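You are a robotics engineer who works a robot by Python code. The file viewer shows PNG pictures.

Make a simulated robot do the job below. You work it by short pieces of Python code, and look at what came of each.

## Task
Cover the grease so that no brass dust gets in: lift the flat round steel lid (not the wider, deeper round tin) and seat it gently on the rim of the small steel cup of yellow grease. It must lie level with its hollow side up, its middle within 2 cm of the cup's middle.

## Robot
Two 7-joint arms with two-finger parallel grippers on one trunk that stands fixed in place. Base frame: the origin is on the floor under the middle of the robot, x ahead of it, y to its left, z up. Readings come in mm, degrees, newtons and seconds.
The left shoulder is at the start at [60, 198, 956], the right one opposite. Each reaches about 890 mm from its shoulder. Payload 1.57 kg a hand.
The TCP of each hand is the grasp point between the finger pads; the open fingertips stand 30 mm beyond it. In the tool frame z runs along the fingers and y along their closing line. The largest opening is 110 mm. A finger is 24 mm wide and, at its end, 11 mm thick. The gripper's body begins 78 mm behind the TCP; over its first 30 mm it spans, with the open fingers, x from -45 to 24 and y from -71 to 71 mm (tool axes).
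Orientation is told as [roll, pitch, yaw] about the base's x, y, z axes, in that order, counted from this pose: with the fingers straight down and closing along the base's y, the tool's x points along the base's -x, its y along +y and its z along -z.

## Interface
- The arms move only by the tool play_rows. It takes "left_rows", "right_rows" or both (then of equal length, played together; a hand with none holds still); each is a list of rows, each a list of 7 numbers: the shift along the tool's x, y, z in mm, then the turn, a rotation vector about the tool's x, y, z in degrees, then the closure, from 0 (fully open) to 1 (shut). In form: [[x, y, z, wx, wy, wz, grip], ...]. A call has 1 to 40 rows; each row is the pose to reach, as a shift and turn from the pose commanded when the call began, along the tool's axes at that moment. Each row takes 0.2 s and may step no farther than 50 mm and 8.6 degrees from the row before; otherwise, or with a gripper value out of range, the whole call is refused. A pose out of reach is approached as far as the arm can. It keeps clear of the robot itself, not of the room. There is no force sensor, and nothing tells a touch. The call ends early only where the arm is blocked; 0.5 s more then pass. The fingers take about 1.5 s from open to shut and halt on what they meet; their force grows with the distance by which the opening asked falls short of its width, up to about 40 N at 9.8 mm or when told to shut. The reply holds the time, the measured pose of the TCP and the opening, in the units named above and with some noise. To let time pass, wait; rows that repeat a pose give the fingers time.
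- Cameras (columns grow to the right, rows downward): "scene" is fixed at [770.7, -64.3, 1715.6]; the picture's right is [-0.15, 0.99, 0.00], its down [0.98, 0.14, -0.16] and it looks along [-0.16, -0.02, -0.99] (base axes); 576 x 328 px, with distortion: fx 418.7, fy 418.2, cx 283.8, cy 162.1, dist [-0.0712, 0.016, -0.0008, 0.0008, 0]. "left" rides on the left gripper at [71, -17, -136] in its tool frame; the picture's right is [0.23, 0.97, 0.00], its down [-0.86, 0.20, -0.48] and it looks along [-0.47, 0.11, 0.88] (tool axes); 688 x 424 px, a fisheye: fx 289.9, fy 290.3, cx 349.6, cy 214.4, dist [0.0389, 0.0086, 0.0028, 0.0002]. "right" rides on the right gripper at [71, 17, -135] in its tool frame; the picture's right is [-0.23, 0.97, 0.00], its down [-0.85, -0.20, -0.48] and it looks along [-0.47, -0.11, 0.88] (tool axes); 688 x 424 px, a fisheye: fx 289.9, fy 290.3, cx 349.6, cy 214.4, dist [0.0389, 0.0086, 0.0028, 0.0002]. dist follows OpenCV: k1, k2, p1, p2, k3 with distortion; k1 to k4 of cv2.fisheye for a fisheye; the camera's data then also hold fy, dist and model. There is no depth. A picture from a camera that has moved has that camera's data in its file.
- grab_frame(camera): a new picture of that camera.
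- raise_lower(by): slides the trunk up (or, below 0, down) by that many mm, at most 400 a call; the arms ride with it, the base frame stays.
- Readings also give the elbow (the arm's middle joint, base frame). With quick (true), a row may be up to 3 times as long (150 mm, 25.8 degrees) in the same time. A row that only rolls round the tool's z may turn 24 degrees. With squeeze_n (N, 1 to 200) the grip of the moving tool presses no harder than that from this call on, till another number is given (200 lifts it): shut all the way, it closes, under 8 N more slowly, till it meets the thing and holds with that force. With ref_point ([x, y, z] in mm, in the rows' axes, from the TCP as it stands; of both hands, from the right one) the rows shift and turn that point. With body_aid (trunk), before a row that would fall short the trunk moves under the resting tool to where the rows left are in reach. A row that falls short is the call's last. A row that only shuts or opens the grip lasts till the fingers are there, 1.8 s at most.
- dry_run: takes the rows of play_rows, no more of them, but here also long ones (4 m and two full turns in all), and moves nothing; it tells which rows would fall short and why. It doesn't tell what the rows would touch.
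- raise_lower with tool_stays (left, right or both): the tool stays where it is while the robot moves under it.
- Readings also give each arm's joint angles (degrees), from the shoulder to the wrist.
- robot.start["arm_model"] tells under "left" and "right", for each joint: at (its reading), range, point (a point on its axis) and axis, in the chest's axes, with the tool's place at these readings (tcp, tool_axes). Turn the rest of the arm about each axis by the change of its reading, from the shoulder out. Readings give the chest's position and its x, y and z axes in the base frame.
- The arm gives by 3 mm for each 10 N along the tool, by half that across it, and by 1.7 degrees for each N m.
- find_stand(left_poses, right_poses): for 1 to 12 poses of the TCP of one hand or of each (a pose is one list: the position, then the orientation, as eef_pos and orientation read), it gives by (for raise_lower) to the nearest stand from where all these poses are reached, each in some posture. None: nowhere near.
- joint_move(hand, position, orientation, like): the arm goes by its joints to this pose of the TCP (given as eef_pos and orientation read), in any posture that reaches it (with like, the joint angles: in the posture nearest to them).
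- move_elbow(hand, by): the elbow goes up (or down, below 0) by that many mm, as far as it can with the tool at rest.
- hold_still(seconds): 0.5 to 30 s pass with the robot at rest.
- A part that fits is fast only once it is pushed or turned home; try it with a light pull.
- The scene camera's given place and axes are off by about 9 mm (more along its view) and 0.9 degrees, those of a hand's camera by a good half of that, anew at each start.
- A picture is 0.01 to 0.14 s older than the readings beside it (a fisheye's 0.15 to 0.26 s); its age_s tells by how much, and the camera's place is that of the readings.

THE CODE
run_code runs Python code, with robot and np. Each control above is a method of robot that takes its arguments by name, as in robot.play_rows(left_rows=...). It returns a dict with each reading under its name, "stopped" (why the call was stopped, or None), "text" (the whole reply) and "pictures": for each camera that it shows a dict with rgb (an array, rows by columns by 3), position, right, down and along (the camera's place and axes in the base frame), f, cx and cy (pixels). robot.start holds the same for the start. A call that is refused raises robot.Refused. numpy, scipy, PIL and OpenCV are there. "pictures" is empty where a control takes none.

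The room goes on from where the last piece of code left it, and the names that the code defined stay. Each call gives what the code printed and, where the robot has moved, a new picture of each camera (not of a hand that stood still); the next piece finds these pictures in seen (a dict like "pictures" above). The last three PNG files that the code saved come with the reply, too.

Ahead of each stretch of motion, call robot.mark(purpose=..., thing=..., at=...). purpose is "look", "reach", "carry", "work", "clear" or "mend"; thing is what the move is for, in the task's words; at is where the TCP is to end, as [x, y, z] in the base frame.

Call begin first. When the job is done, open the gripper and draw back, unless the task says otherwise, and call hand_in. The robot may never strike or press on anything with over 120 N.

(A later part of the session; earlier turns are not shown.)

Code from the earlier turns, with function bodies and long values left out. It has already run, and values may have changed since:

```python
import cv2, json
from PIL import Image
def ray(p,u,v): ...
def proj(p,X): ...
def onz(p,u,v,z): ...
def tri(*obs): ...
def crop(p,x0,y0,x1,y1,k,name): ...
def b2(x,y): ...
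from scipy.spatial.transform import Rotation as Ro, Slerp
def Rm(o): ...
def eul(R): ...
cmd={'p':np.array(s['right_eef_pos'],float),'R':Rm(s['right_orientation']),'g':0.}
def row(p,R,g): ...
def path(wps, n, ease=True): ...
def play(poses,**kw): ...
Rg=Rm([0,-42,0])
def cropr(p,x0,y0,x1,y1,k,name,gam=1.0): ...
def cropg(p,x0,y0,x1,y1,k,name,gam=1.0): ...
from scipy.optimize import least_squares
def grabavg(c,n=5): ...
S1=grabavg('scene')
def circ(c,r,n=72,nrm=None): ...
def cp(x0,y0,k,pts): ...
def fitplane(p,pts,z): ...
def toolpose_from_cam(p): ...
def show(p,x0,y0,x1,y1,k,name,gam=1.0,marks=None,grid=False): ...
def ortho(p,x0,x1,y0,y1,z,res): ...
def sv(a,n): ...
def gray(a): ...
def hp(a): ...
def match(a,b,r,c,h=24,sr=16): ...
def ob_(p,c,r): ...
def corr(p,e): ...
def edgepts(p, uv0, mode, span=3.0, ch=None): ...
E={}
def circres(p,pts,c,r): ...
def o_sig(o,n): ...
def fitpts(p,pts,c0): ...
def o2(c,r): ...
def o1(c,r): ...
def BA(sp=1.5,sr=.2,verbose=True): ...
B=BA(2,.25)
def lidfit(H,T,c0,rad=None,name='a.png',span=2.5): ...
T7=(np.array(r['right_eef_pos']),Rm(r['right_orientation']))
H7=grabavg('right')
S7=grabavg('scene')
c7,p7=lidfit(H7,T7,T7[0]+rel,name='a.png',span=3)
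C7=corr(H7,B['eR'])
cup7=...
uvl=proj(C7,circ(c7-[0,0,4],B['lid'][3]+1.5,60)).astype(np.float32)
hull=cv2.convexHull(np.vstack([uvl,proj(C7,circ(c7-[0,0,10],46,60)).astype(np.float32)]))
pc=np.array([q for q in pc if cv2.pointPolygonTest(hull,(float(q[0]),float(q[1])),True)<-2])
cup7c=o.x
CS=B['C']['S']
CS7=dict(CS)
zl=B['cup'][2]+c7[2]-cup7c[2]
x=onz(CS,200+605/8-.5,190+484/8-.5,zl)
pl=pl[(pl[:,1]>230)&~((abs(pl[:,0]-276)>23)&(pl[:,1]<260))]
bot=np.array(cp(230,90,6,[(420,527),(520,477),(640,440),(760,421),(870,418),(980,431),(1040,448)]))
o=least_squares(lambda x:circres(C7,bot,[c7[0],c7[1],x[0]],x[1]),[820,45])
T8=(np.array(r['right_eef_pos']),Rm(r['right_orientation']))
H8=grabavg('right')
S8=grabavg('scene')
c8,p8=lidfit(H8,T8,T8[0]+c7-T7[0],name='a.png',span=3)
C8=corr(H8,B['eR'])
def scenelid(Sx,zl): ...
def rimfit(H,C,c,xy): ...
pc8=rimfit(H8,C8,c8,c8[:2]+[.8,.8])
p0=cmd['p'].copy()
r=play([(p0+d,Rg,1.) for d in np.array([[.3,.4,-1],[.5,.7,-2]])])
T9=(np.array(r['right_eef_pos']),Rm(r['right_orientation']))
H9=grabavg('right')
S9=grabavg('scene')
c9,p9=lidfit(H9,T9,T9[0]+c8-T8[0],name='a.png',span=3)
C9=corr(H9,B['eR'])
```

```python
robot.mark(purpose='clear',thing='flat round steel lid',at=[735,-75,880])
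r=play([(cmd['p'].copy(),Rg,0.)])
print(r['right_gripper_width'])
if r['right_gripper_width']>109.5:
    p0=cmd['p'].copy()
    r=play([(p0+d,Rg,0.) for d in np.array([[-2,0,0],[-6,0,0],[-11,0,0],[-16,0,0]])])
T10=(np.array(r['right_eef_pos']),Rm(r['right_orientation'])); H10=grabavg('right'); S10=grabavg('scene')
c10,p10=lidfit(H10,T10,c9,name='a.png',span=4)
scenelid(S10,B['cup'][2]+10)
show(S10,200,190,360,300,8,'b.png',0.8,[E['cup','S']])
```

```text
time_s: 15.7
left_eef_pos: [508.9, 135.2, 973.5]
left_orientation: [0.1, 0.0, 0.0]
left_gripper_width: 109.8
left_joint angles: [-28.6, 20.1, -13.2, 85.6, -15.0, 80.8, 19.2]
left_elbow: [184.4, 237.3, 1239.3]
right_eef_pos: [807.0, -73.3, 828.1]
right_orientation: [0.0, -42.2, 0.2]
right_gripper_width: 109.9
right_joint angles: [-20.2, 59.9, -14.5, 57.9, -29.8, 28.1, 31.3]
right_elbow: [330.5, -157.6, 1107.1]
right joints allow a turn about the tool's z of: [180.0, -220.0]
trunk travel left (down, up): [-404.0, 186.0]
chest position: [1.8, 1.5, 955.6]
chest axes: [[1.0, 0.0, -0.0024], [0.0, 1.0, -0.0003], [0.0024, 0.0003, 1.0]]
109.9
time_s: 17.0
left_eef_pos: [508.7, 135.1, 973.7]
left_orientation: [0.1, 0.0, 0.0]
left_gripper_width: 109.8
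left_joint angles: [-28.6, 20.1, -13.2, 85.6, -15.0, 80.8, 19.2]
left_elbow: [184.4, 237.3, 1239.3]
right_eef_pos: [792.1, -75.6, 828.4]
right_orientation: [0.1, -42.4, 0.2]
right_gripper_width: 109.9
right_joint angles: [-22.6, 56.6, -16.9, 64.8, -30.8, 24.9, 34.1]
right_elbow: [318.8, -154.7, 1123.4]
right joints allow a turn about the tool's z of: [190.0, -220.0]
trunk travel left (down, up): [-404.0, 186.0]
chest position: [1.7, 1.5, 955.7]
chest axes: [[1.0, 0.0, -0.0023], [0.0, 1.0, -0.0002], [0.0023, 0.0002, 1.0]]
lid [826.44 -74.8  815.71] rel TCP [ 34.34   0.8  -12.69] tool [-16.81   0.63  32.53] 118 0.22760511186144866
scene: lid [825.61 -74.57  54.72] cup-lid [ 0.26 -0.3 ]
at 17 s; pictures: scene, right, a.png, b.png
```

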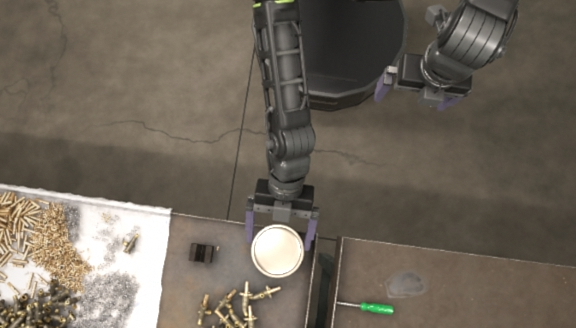

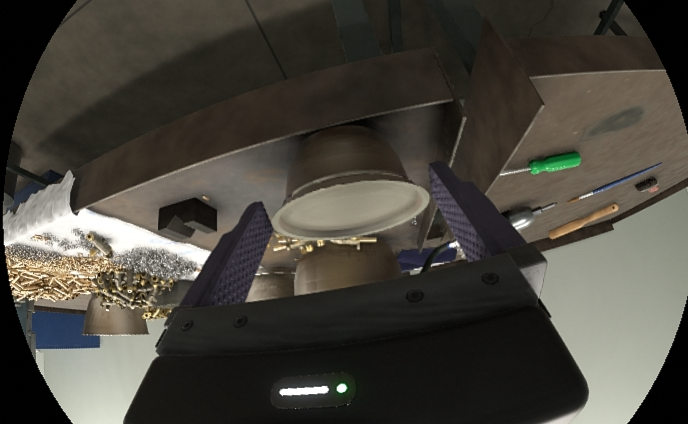

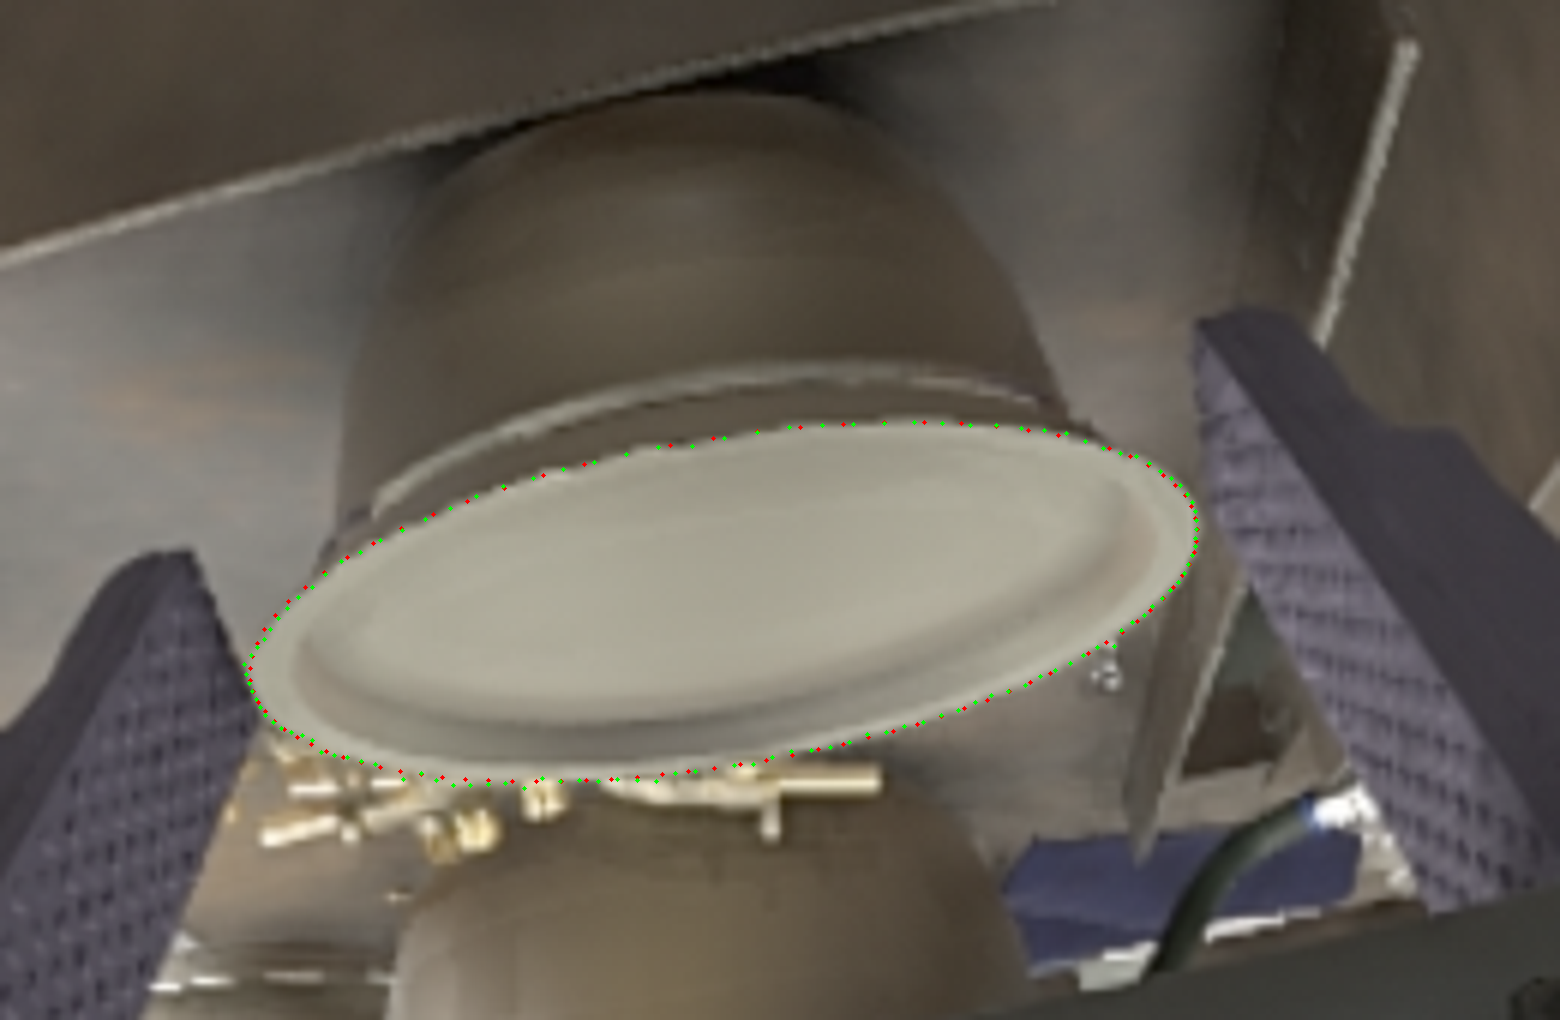

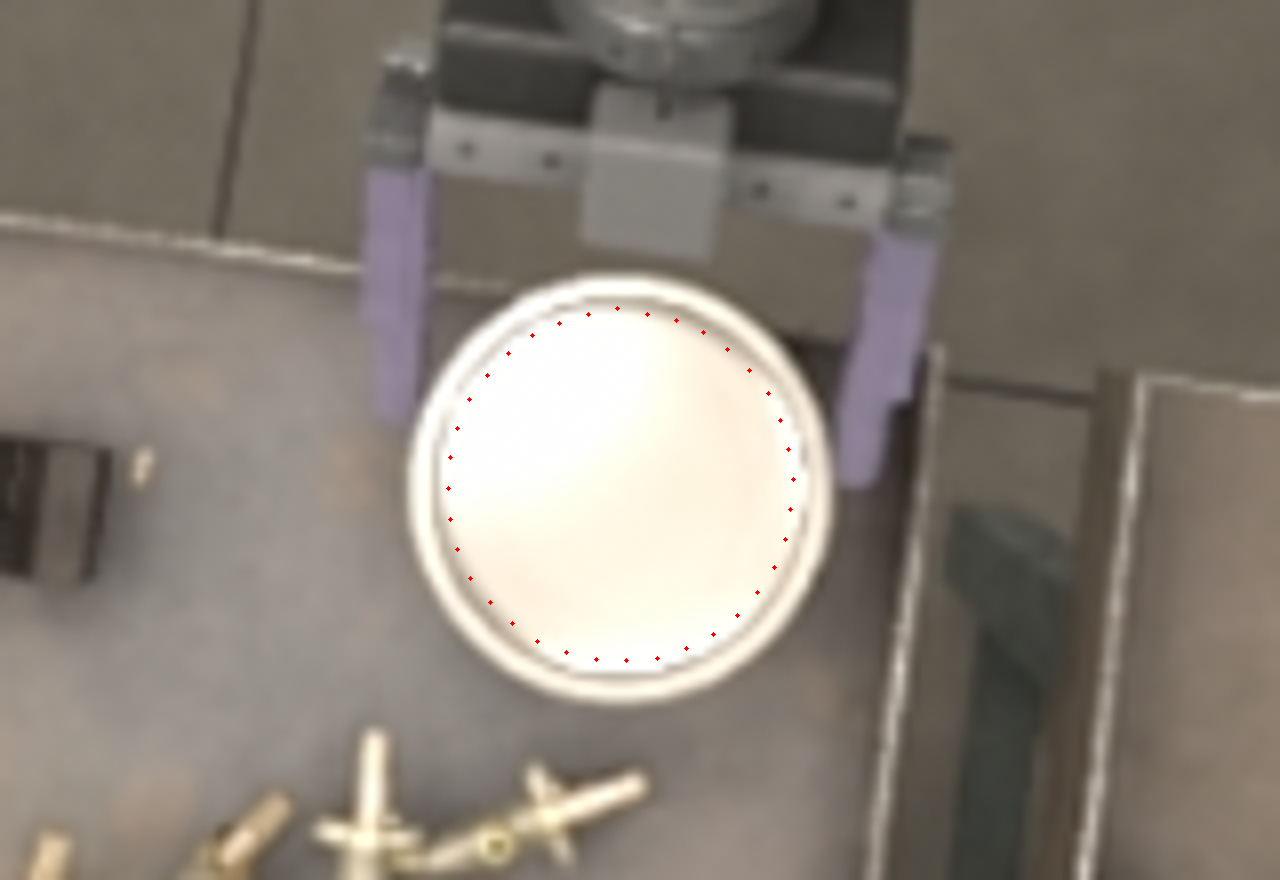

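```python
p0=cmd['p'].copy()
robot.mark(purpose='clear',thing='flat round steel lid',at=list(T10[0]+[-110,0,70]))
r=play(path([(p0+[-25,0,0],Rg,0.),(p0+[-60,0,22],Rg,0.),(p0+[-110,0,70],Rg,0.)],7))
T11=(np.array(r['right_eef_pos']),Rm(r['right_orientation'])); H11=grabavg('right'); S11=grabavg('scene')
c11,p11=lidfit(H11,T11,c10,name='a.png',span=5)
C11=corr(H11,B['eR'])
def tres(x):
    Q=Ro.from_rotvec(np.radians([x[3],x[4],0])).as_matrix()
    C=proj(C11,x[:3]+circ([0,0,0],B['lid'][3],360)@Q.T); D=p11[:,None]-C[None]; i=np.argmin((D**2).sum(2),1)
    t=np.roll(C,-1,0)[i]-np.roll(C,1,0)[i]; t/=np.linalg.norm(t,axis=1)[:,None]; d=p11-C[i]; return d[:,0]*t[:,1]-d[:,1]*t[:,0]
print('lid pose with tilt',least_squares(tres,np.r_[c11,0.01,0.01],loss='cauchy',f_scale=.4).x)
scenelid(S11,B['cup'][2]+10)
cropr(H11,150,30,560,260,4,'a.png',0.7)
sv(np.vstack([np.array(Image.fromarray(np.clip(p['rgb'][180:328,0:440],0,255).astype(np.uint8)).resize((1320,444),Image.BICUBIC)) for p in(S1,S11)]),'b.png')
```

```text
time_s: 18.9
left_eef_pos: [508.8, 135.1, 973.6]
left_orientation: [0.1, 0.0, 0.0]
left_gripper_width: 109.8
left_joint angles: [-28.6, 20.2, -13.2, 85.5, -14.9, 80.8, 19.1]
left_elbow: [184.4, 237.3, 1239.3]
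right_eef_pos: [683.2, -73.2, 897.0]
right_orientation: [0.0, -42.4, 0.2]
right_gripper_width: 109.9
right_joint angles: [-40.3, 34.9, -27.9, 94.7, -38.3, 22.0, 45.7]
right_elbow: [228.3, -167.9, 1215.3]
right joints allow a turn about the tool's z of: [200.0, -240.0]
trunk travel left (down, up): [-404.0, 186.0]
chest position: [1.3, 1.5, 955.9]
chest axes: [[1.0, 0.0, -0.0019], [0.0, 1.0, -0.0003], [0.0019, 0.0003, 1.0]]
lid [825.48 -75.13 816.8 ] rel TCP [142.28  -1.93 -80.2 ] tool [-50.98  -2.43 155.16] 120 0.18895513995641422
lid pose with tilt [825.55 -75.1  816.79  -0.26   0.01]
scene: lid [825.62 -74.57  54.68] cup-lid [ 0.25 -0.3 ]
at 19 s; pictures: scene, right, a.png, b.png
```

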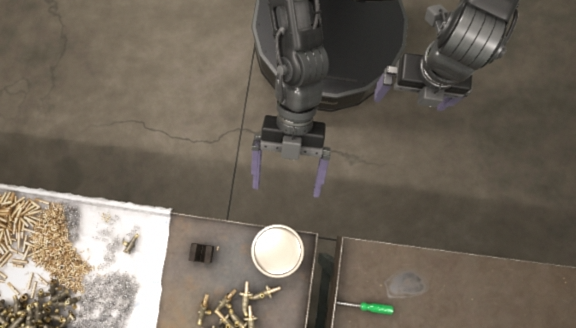

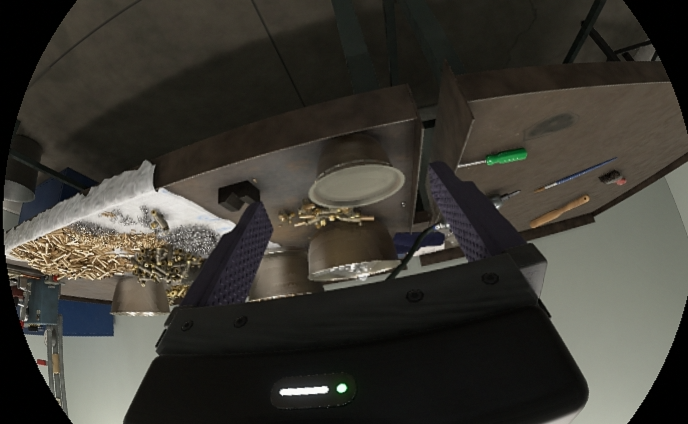

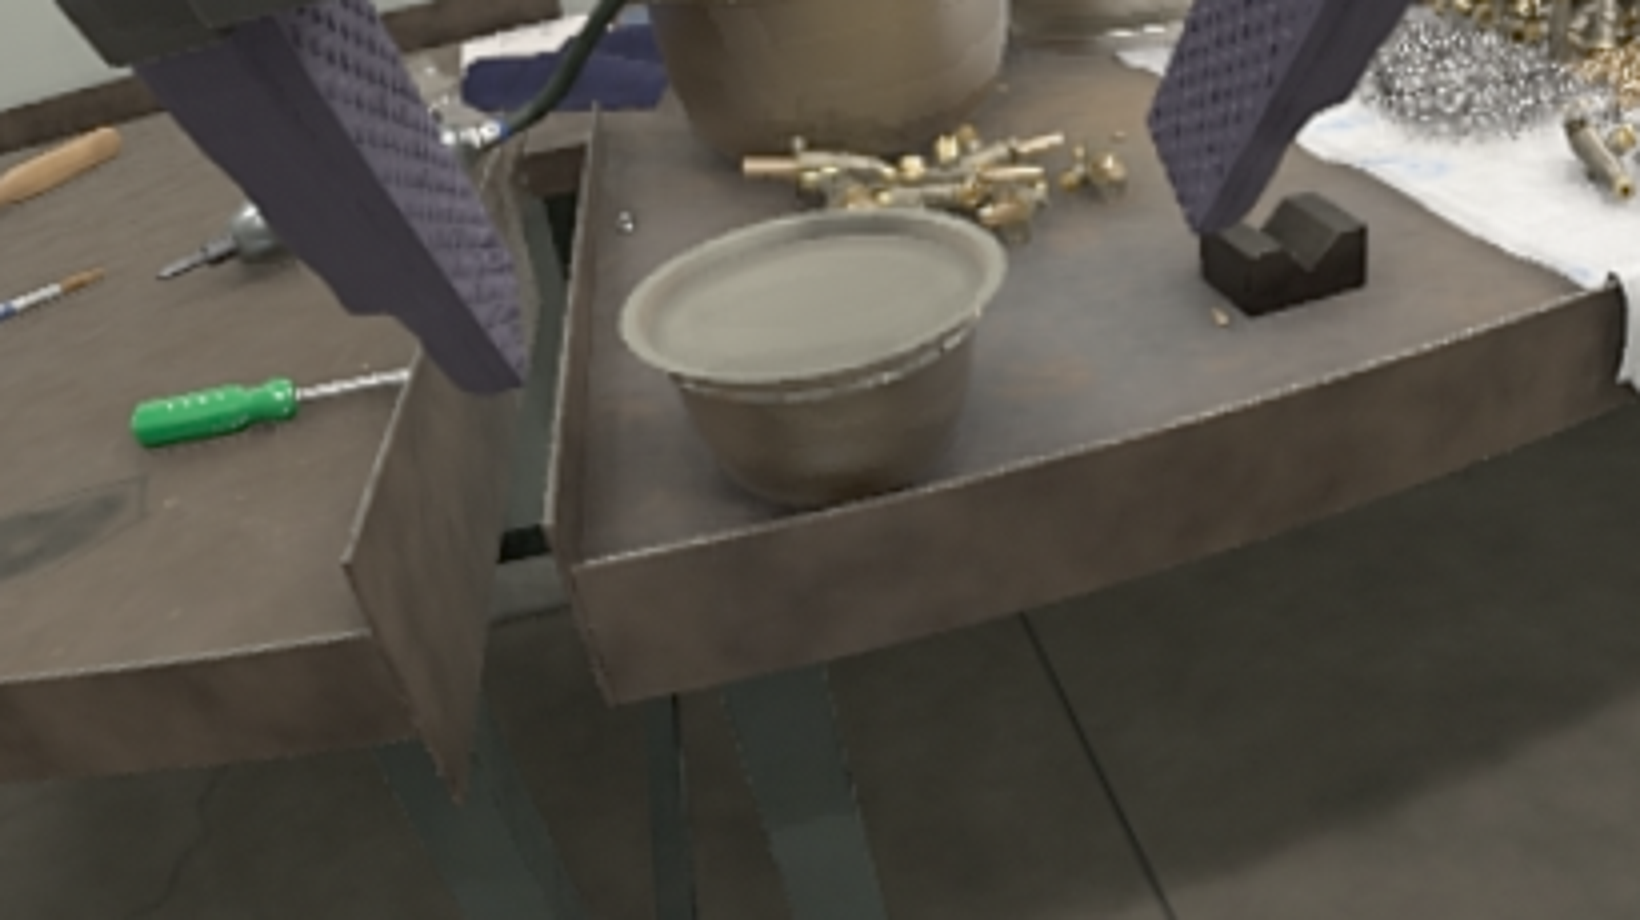

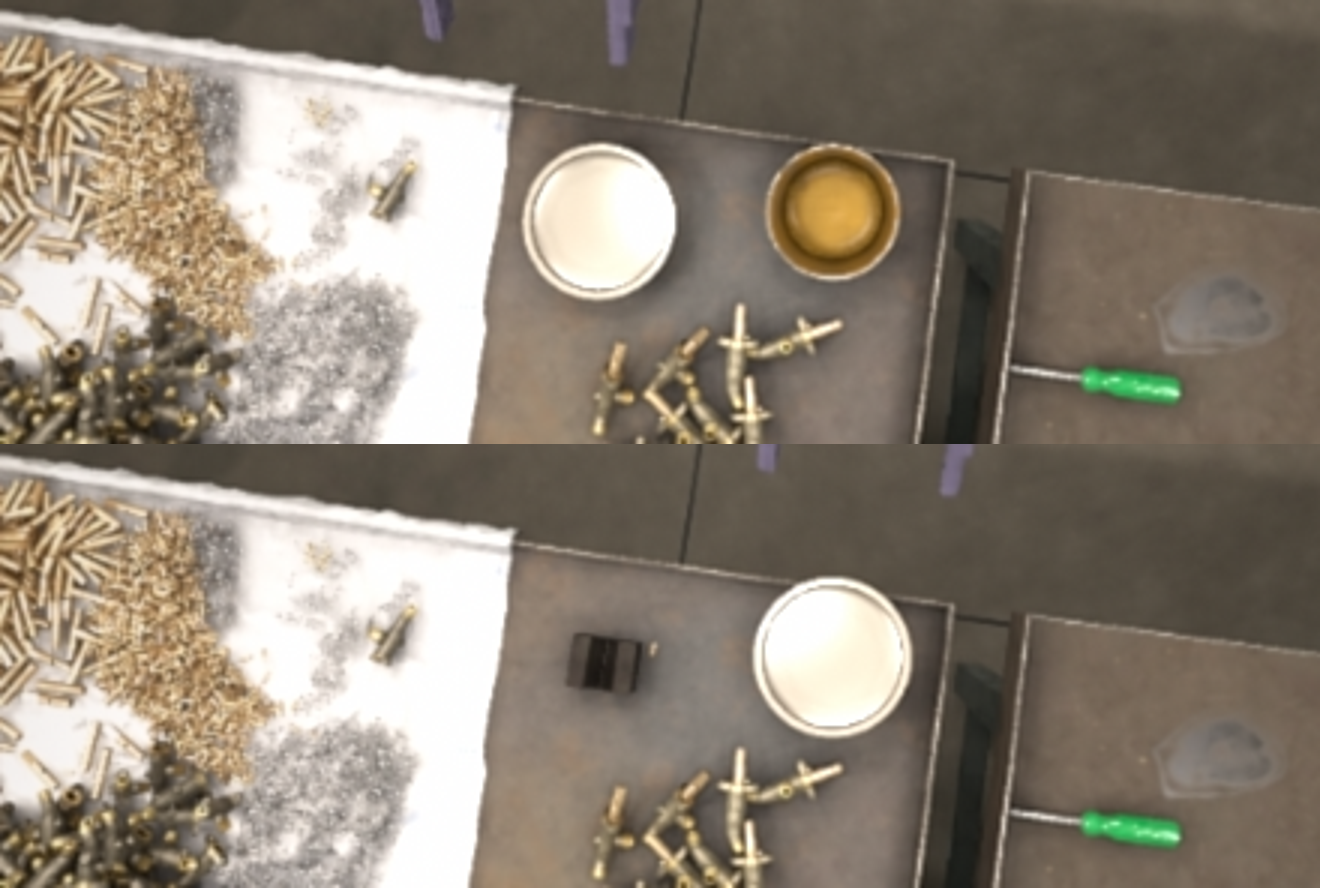

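Request:
hand_in()

```text
Handed in.
```

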